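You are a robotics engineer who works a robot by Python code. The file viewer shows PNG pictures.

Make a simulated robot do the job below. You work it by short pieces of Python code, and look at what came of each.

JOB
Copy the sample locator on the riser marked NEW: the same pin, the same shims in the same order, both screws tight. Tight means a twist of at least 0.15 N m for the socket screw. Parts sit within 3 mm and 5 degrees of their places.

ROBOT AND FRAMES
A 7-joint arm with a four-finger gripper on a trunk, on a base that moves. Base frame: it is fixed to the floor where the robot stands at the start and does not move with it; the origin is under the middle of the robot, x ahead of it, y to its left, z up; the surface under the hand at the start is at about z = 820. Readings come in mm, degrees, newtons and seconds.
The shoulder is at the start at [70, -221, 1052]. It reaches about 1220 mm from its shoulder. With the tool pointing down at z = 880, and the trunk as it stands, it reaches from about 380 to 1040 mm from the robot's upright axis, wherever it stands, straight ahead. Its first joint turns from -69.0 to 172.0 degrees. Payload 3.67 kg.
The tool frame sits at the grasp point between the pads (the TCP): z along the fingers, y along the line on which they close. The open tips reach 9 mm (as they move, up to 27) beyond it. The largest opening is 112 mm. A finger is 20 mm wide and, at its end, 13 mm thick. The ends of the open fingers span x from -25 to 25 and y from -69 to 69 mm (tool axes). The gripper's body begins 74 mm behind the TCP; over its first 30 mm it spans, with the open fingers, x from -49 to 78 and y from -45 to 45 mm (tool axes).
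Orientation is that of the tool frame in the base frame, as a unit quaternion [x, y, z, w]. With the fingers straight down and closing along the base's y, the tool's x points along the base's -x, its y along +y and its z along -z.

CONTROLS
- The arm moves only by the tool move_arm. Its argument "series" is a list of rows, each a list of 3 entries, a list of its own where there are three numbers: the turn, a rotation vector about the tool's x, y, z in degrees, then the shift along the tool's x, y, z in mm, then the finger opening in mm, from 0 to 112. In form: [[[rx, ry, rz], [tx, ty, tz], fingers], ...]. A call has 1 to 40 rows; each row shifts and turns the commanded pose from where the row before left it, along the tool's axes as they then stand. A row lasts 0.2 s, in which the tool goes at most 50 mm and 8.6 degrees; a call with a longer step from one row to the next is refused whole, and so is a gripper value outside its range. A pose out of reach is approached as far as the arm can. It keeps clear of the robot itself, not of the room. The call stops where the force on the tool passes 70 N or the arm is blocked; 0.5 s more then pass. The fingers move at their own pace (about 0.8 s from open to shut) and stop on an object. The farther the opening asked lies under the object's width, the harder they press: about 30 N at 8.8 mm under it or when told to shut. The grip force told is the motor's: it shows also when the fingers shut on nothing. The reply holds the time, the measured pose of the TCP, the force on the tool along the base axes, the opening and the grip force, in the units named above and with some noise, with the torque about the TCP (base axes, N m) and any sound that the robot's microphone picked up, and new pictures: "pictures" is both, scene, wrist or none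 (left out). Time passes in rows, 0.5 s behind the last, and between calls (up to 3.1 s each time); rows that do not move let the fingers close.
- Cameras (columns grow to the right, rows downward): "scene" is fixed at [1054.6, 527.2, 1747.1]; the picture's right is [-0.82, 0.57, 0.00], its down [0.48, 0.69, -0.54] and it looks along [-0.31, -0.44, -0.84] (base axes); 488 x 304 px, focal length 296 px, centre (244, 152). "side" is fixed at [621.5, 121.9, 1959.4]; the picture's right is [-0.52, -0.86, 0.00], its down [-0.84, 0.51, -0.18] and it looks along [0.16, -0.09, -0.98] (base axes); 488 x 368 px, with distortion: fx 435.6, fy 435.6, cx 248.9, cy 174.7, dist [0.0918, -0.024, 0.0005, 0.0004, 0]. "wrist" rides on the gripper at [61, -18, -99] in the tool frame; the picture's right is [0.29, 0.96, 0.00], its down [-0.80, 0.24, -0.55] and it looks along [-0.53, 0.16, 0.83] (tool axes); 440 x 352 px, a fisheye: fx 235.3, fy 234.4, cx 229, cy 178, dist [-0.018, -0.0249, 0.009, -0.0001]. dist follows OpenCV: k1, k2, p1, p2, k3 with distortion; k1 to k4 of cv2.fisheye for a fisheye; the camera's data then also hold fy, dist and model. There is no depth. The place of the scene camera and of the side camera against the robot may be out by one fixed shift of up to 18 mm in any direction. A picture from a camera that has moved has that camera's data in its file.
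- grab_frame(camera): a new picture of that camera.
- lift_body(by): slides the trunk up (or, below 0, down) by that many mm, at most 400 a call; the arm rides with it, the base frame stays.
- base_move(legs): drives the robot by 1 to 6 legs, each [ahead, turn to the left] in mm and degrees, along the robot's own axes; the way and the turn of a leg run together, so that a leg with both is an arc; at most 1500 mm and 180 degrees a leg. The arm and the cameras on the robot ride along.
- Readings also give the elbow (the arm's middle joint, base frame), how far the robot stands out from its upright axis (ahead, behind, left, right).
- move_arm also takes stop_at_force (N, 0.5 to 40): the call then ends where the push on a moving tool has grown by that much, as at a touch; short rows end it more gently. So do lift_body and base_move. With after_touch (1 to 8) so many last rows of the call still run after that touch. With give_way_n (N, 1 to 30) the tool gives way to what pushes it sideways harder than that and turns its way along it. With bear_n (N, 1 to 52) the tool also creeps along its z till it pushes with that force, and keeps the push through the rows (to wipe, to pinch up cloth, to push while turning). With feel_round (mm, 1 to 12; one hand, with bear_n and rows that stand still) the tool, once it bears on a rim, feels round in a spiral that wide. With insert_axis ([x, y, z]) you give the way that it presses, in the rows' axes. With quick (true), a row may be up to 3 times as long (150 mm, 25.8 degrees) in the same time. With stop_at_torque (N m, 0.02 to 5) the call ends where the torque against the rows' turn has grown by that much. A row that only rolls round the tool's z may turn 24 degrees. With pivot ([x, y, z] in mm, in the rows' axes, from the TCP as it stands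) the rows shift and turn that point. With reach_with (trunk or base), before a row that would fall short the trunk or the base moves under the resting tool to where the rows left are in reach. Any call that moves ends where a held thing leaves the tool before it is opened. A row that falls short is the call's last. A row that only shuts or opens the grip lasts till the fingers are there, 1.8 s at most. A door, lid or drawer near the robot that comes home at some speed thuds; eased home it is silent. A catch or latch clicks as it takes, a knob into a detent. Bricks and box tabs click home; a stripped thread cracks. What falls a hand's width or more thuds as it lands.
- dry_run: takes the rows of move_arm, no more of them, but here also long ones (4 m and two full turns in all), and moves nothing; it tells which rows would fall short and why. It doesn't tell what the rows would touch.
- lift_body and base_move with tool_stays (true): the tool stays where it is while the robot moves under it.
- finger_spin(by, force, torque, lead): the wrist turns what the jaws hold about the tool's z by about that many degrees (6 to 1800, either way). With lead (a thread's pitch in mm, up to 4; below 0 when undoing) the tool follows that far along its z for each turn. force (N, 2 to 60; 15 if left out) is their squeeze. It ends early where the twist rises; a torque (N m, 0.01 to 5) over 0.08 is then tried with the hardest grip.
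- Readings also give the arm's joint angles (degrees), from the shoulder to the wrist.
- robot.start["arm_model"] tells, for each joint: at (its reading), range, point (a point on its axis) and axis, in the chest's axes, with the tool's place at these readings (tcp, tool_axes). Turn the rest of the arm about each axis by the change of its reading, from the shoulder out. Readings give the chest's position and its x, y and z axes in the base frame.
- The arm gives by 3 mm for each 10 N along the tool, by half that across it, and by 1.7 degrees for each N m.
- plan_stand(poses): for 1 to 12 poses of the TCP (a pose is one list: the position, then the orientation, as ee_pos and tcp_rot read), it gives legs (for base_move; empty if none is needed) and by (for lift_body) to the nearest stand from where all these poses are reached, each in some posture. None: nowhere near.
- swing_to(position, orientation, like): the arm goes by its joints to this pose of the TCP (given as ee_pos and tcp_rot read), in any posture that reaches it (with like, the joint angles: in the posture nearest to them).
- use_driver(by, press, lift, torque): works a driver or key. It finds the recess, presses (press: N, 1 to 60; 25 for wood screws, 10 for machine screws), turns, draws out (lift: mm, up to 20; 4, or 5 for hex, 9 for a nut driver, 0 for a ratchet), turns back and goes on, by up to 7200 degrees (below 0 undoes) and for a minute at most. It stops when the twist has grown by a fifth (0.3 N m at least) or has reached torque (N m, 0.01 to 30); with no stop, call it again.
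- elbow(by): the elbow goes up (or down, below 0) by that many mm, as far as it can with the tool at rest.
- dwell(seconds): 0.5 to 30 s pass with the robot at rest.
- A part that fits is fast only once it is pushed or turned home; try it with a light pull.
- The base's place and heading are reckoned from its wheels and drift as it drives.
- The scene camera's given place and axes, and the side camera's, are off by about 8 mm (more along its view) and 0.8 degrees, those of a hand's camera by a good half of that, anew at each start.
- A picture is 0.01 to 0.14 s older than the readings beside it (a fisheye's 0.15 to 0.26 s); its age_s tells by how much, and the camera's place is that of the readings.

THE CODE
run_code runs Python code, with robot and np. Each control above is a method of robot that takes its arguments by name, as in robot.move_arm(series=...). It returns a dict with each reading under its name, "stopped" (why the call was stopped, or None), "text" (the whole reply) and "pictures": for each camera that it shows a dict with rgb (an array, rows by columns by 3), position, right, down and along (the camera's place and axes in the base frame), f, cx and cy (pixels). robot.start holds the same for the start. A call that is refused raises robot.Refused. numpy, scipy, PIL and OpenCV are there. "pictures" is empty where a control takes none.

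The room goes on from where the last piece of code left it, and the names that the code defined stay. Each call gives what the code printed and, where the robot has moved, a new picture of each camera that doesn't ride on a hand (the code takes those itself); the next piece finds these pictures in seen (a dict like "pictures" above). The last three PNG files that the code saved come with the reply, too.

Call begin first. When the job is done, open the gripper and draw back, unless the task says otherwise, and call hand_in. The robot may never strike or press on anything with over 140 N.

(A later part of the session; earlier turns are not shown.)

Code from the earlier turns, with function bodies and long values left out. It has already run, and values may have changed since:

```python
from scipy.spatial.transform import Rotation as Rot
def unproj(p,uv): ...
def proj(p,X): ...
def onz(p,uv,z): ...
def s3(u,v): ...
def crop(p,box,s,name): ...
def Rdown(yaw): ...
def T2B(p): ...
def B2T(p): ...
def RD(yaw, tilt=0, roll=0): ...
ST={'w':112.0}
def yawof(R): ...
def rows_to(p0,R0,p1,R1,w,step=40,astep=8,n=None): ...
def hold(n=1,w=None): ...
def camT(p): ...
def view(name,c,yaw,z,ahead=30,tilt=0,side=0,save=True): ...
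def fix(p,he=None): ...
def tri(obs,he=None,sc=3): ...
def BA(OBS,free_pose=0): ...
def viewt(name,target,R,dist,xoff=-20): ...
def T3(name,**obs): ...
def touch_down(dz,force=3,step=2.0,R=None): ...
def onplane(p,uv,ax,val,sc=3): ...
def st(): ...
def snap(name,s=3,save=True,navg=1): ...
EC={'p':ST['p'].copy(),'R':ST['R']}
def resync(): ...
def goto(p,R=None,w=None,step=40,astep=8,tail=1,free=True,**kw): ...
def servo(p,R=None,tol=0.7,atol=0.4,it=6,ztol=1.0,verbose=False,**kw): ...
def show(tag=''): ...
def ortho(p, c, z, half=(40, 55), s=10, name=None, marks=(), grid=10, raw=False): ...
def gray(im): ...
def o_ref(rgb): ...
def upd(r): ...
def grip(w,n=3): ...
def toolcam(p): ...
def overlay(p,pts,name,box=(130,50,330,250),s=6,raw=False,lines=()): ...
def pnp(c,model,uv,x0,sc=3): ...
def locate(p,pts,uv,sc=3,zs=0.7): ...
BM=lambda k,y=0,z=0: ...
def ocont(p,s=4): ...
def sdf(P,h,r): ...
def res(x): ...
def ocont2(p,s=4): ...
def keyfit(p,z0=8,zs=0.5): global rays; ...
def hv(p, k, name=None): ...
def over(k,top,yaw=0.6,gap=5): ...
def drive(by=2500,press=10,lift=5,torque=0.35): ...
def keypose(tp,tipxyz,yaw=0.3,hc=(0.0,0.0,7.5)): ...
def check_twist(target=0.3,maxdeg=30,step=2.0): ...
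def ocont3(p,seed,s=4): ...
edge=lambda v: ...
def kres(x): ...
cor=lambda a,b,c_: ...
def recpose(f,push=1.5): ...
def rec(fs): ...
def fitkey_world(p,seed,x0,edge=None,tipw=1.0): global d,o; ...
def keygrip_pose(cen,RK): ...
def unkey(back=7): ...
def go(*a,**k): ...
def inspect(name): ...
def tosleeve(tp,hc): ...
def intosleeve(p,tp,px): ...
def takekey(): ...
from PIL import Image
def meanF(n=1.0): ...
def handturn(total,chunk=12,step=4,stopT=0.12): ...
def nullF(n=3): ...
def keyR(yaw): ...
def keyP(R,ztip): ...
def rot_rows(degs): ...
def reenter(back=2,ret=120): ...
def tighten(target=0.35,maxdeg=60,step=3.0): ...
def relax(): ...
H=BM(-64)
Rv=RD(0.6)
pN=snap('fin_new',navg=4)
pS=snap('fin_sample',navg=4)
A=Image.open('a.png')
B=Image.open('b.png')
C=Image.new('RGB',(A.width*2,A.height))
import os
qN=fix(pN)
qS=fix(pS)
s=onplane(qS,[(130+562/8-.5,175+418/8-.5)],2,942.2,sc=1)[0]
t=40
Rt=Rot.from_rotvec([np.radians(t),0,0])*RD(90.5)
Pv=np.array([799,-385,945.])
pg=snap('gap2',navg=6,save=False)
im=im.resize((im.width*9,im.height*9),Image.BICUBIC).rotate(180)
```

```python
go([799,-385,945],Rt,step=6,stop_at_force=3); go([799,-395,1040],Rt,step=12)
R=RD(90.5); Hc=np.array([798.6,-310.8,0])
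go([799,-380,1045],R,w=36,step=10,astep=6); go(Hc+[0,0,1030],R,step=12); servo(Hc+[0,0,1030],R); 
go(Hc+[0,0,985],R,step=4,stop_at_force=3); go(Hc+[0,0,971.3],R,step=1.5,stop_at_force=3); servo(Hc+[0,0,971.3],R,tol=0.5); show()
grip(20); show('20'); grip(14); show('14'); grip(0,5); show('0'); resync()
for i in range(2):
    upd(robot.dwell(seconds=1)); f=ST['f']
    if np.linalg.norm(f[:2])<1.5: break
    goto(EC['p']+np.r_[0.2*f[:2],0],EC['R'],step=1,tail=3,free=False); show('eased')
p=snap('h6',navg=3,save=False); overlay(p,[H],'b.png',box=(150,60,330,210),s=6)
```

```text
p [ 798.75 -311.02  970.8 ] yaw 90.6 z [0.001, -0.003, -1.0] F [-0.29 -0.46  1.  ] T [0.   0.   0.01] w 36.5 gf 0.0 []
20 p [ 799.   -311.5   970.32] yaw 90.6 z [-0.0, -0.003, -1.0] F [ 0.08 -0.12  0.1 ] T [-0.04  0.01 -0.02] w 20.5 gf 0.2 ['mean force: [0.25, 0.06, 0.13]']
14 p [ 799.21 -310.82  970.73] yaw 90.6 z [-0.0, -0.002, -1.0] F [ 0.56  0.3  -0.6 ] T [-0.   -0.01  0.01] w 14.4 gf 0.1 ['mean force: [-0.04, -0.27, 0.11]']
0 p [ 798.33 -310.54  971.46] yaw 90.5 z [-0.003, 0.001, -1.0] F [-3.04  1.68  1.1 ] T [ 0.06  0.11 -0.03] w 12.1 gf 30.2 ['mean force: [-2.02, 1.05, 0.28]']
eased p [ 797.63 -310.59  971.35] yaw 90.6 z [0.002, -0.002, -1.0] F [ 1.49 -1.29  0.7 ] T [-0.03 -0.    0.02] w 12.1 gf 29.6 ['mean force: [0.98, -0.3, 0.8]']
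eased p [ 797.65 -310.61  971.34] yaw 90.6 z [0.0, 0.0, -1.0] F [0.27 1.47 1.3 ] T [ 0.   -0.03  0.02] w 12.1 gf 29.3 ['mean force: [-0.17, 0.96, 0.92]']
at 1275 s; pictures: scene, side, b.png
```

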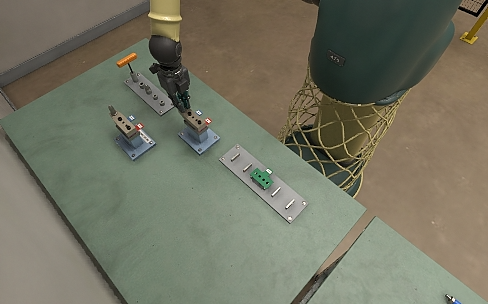

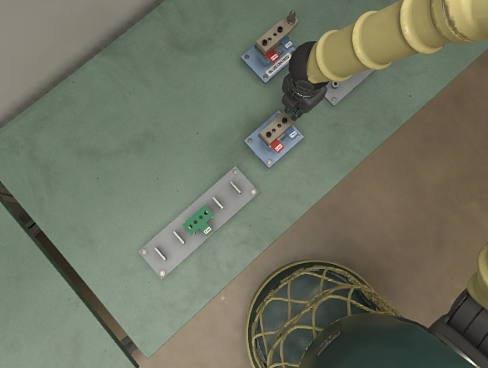

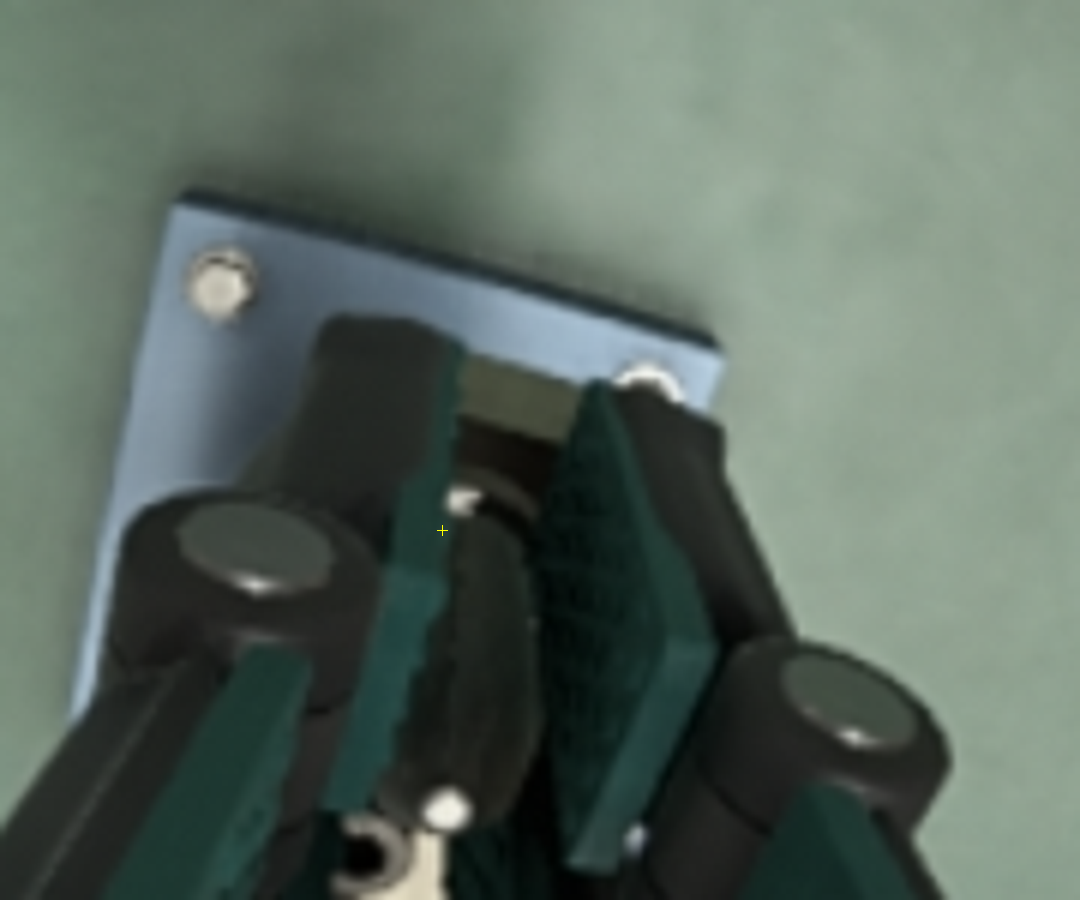

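```python
z0=ST['p'][2]
for n in (15,20,25,30):
    r=upd(robot.move_arm(series=hold(10,0),bear_n=n)); show('bear %d'%n); print([l for l in r['text'].split('\n') if 'sound' in l or 'heard' in l or 'click' in l])
    if ST['p'][2]<z0-4.0: break
resync()
p=snap('h7',navg=3,save=False); overlay(p,[H],'b.png',box=(150,60,330,210),s=6)
```

```text
bear 15 p [ 798.32 -310.52  966.19] yaw 90.6 z [0.003, -0.002, -1.0] F [-1.37 -0.25 13.3 ] T [-0.01  0.    0.  ] w 12.1 gf 29.3 ['mean force: [-0.91, 0.01, 11.1]', 'heard: snap']
['heard: snap']
at 1278 s; pictures: scene, side, b.png
```

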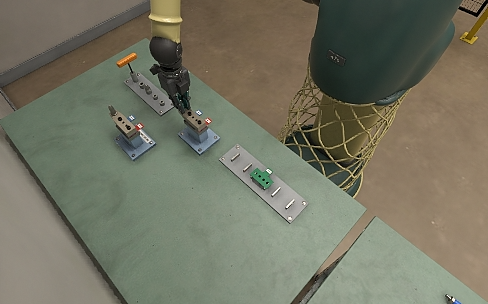

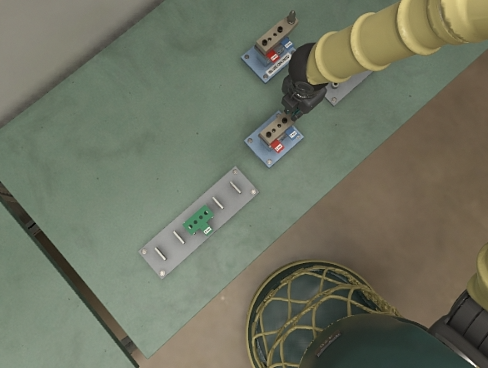

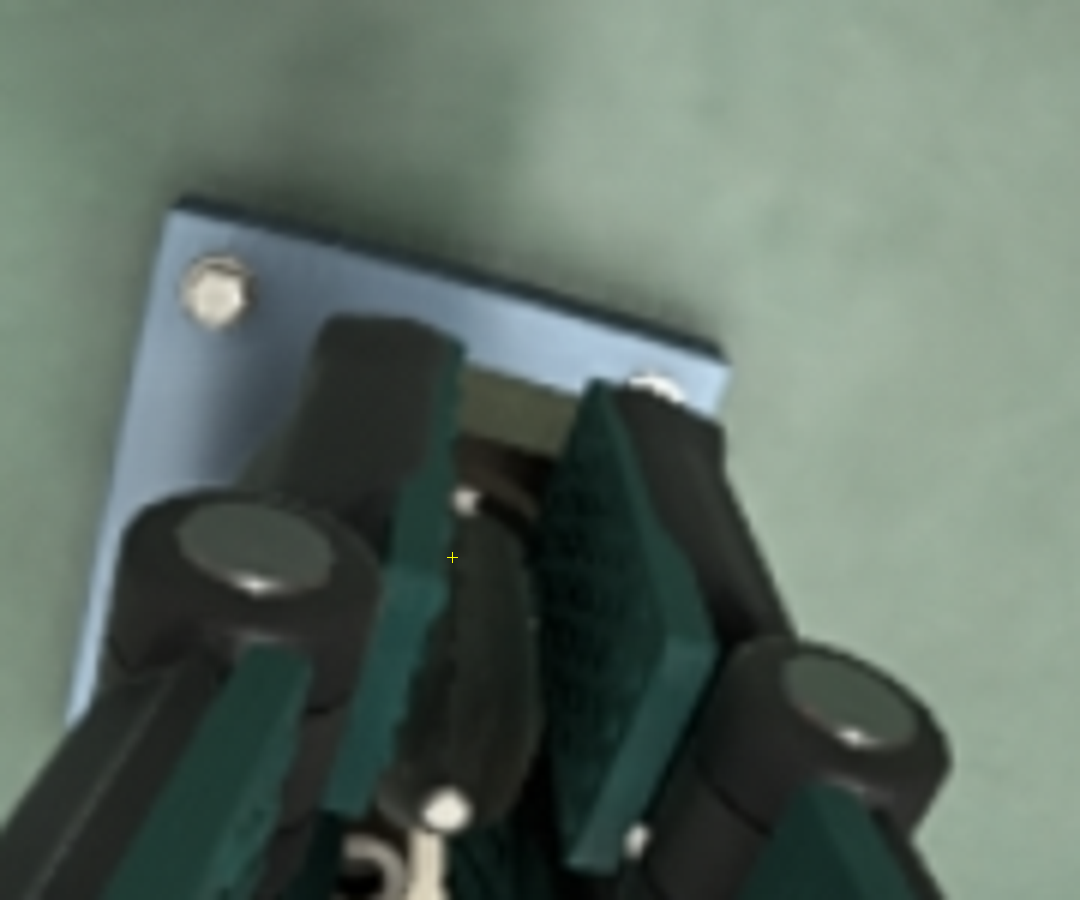

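```python
r=upd(robot.move_arm(series=hold(10,0),bear_n=20)); show('bear 20')
for i in range(14):
    r=upd(robot.move_arm(series=[[[0,0,0],[0,0,-0.7 if ST['f'][2]<5 else -1.5],0]]+hold(3,0))); print(round(ST['p'][2],1),ST['f'],[l for l in r['text'].split('\n') if 'heard' in l or 'mean' in l])
    if ST['f'][2]<-2.5 or ST['p'][2]>968.5: break
r=upd(robot.move_arm(series=hold(8,0),bear_n=10)); show('bear 10')
upd(robot.move_arm(series=[[[0,0,0],[0,0,-1.1],0]]*2+hold(3,0))); show('eased')
grip(20); grip(36); resync(); show('open')
go(EC['p']+[0,0,60],EC['R'],step=4,stop_at_force=3,free=False); show()
go([799,-395,1040],Rt,w=100,step=10,astep=6); go([799,-385,945],Rt,step=8,stop_at_force=3); go([797,-358,920],Rt,step=4,stop_at_force=3,tail=4); show()
pg=snap('gap3',navg=6,save=False)
im=Image.fromarray(np.clip(255*(pg['rgb']/255.)**0.75,0,255).astype('uint8')).crop((165,160,255,275)); im=im.resize((im.width*9,im.height*9),Image.BICUBIC).rotate(180); im.save('a.png')
```

```text
bear 20 p [ 798.32 -310.46  966.13] yaw 90.6 z [0.004, -0.002, -1.0] F [-1.47 -0.24 17.7 ] T [-0.03 -0.    0.02] w 12.1 gf 29.9 ['mean force: [-1.72, -0.79, 19.45]']
966.1 [-1.35 -0.16 15.6 ] ['mean force: [-1.58, -0.28, 15.18]']
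966.1 [-1.97  0.36 13.3 ] ['mean force: [-1.57, 0.11, 13.03]']
966.1 [-2.37  0.95  8.3 ] ['mean force: [-1.34, 0.71, 7.67]']
966.1 [-1.42  0.57  5.3 ] ['mean force: [-1.53, 0.89, 5.08]']
966.2 [-1.98  1.38  1.1 ] ['mean force: [-0.96, 1.36, 0.71]']
966.8 [-0.3   1.68  0.  ] ['mean force: [-0.92, 1.3, 0.83]']
966.8 [-0.66  1.95  1.1 ] ['mean force: [-1.03, 1.5, -0.01]']
966.8 [-0.65  3.07  0.2 ] ['mean force: [-1.51, 1.98, 0.16]']
966.8 [-1.75  3.17  0.1 ] ['mean force: [-1.79, 1.85, -0.24]']
966.3 [-0.99  1.81 -1.6 ] ['mean force: [-1.22, 2.46, -2.13]']
966.4 [-0.86  3.62 -4.5 ] ['mean force: [-1.41, 2.57, -4.32]']
bear 10 p [ 798.34 -310.07  966.35] yaw 90.6 z [0.002, -0.0, -1.0] F [-3.35  1.13  8.9 ] T [-0.02  0.05 -0.01] w 12.1 gf 29.6 ['mean force: [-2.51, 0.32, 8.61]']
eased p [ 798.41 -310.11  966.37] yaw 90.6 z [0.002, 0.002, -1.0] F [-0.87  1.89  2.8 ] T [ 0.04 -0.02  0.03] w 12.1 gf 29.7 ['mean force: [-1.98, 1.09, 2.91]']
open p [ 798.09 -310.88  963.93] yaw 90.6 z [-0.0, 0.001, -1.0] F [-0.17 -0.38 -0.4 ] T [ 0.02 -0.   -0.01] w 36.0 gf 0.1 ['mean force: [-0.04, -0.25, 0.03]']
 p [ 799.42 -311.01 1024.58] yaw 90.6 z [0.001, 0.001, -1.0] F [ 1.35  0.16 -0.3 ] T [0.02 0.01 0.  ] w 36.0 gf 0.0 []
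 p [ 798.72 -358.16  920.79] yaw 90.4 z [-0.003, 0.642, -0.767] F [-0.53 -0.11  0.5 ] T [-0.   -0.01  0.05] w 99.5 gf 0.2 ['mean force: [0.13, 0.04, 0.1]']
at 1308 s; pictures: scene, side, a.png
```

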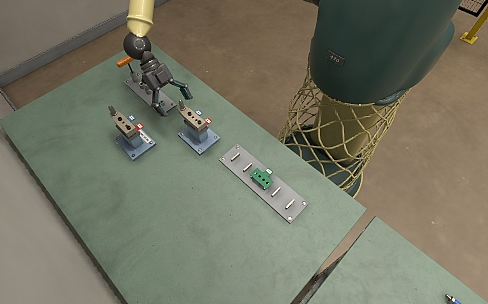

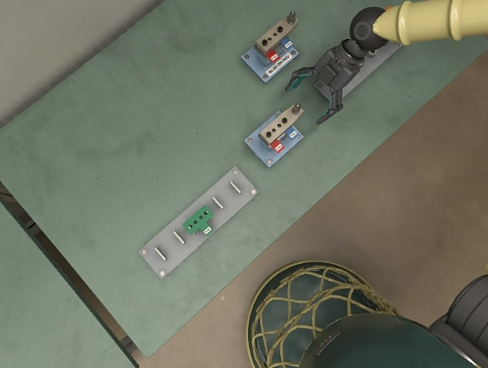

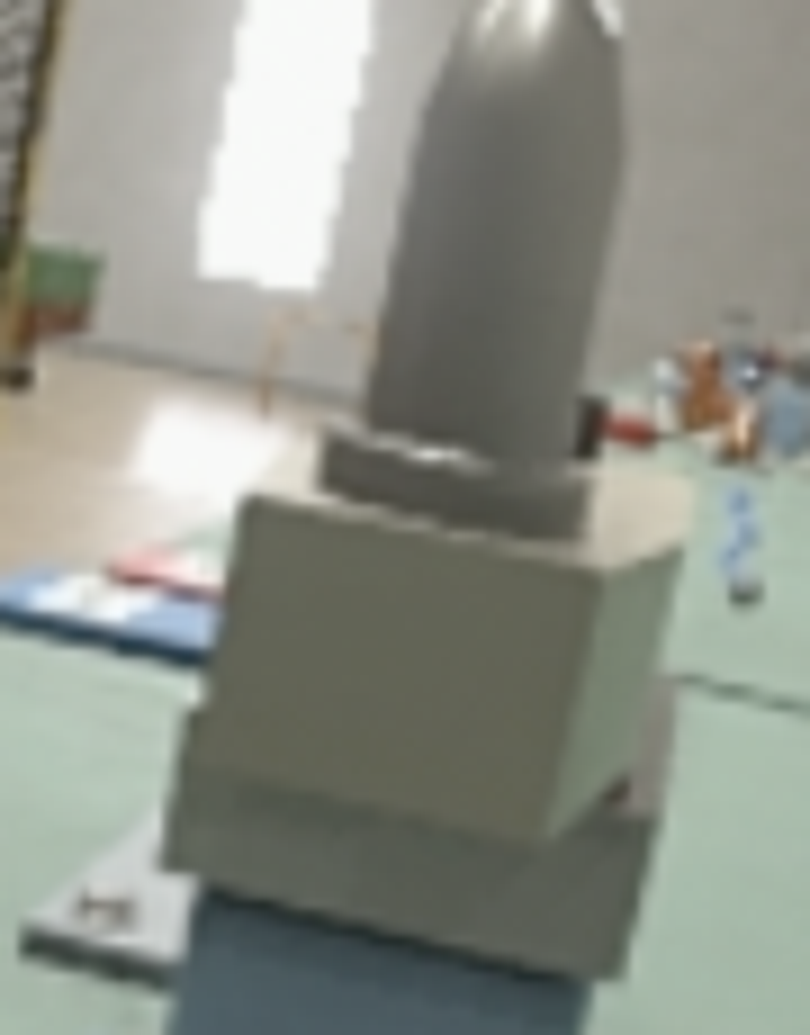

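```python
go([799,-385,945],Rt,step=6,stop_at_force=3); go([799,-395,1050],Rt,step=12)
go([780,-380,1070],RD(70),step=12,astep=6); go([715,-275,1070],Rv,step=15); go([715.5,-274.5,987],Rv,step=10,stop_at_force=4,tail=4); show()
pN2=snap('fin_new2',navg=5,save=False)
box=(130,105,300,265)
ims=[Image.fromarray(pp['rgb']).crop(box).resize((170*4,160*4),Image.BICUBIC).rotate(180) for pp in (pN2,pS)]
C=Image.new('RGB',(ims[0].width*2,ims[0].height)); C.paste(ims[0],(0,0)); C.paste(ims[1],(ims[0].width,0)); C.save('c.png')
```

```text
p [ 714.95 -273.25  987.1 ] yaw 0.6 z [0.004, -0.002, -1.0] F [-0.04  0.31  0.4 ] T [-0.01 -0.02  0.  ] w 99.5 gf 0.1 ['mean force: [-0.04, 0.06, -0.2]']
at 1322 s; pictures: scene, side, c.png
```

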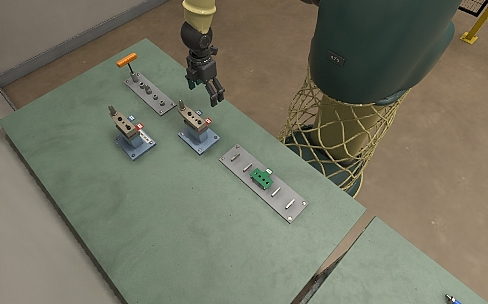

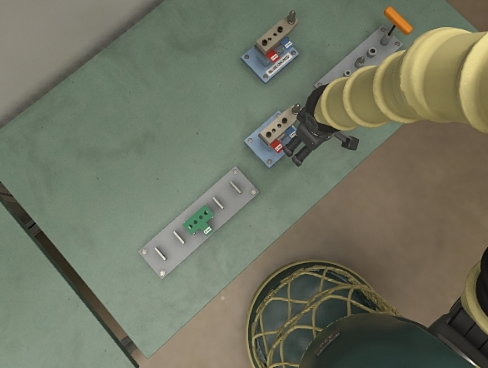

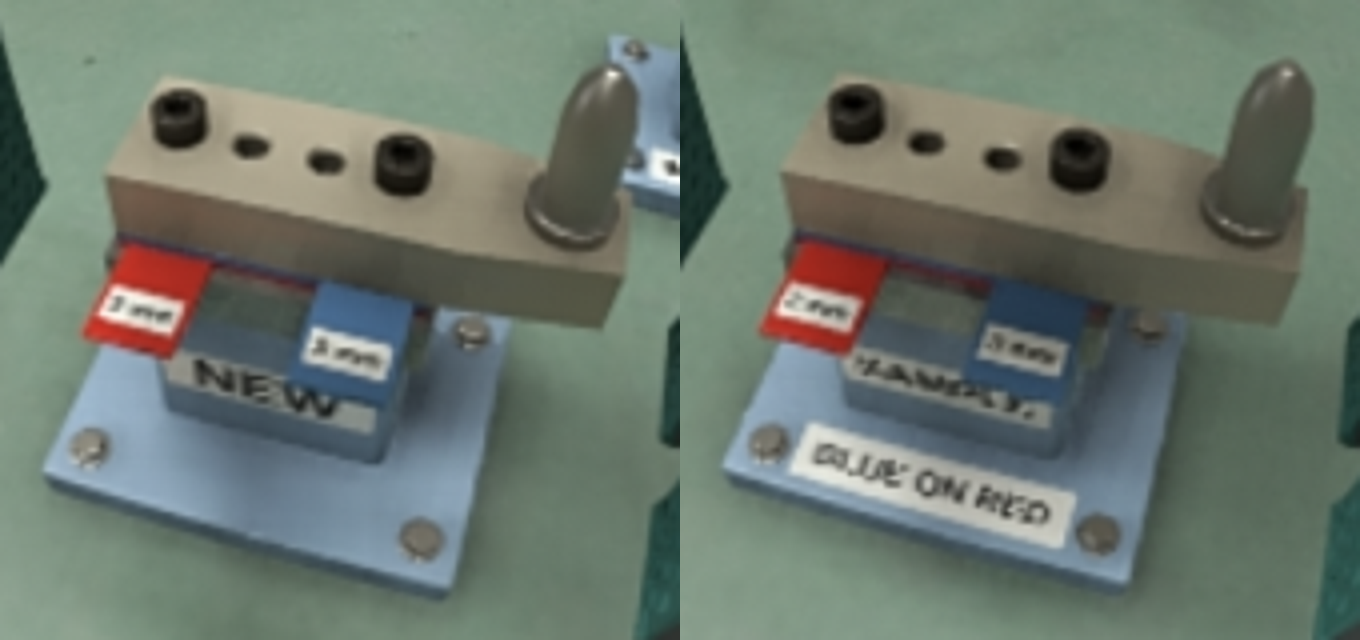

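```python
go([715,-273,1080],Rv,step=15); go([690,-230,1160],Rv,w=112,step=20,tail=4); show()
p=snap('final',navg=3)
```

```text
p [ 691.26 -229.47 1159.5 ] yaw 0.6 z [0.0, -0.0, -1.0] F [ 0.8  -0.05 -0.3 ] T [-0.06 -0.01 -0.01] w 111.4 gf 0.1 ['mean force: [-0.51, 0.03, 0.06]']
at 1330 s; pictures: scene, side, final.png
```

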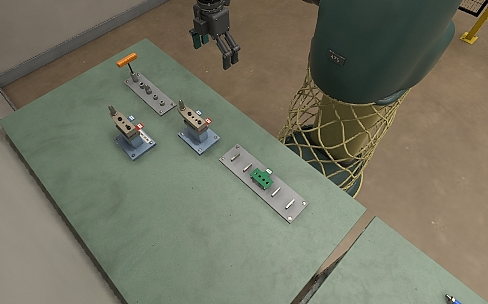

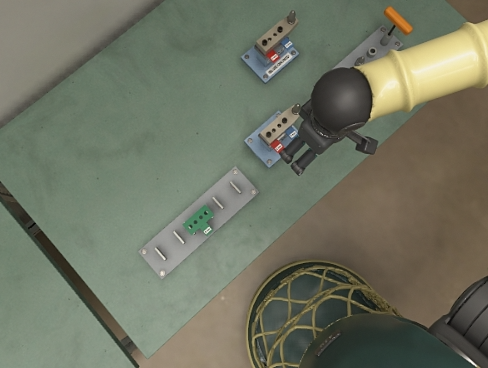

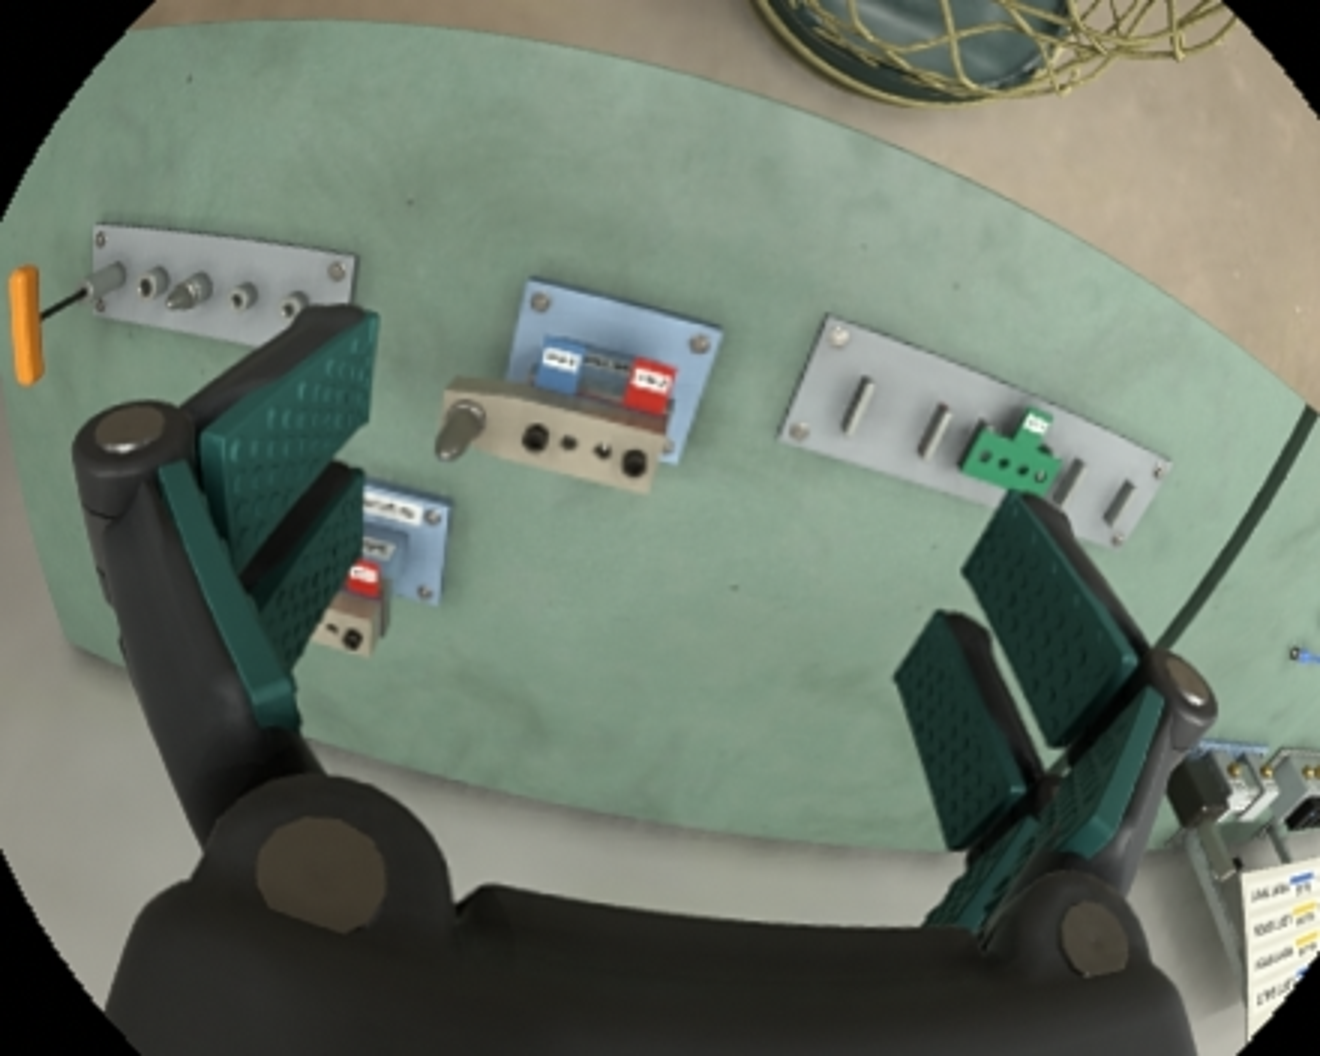

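Request:
hand_in()

```text
Handed in.
```

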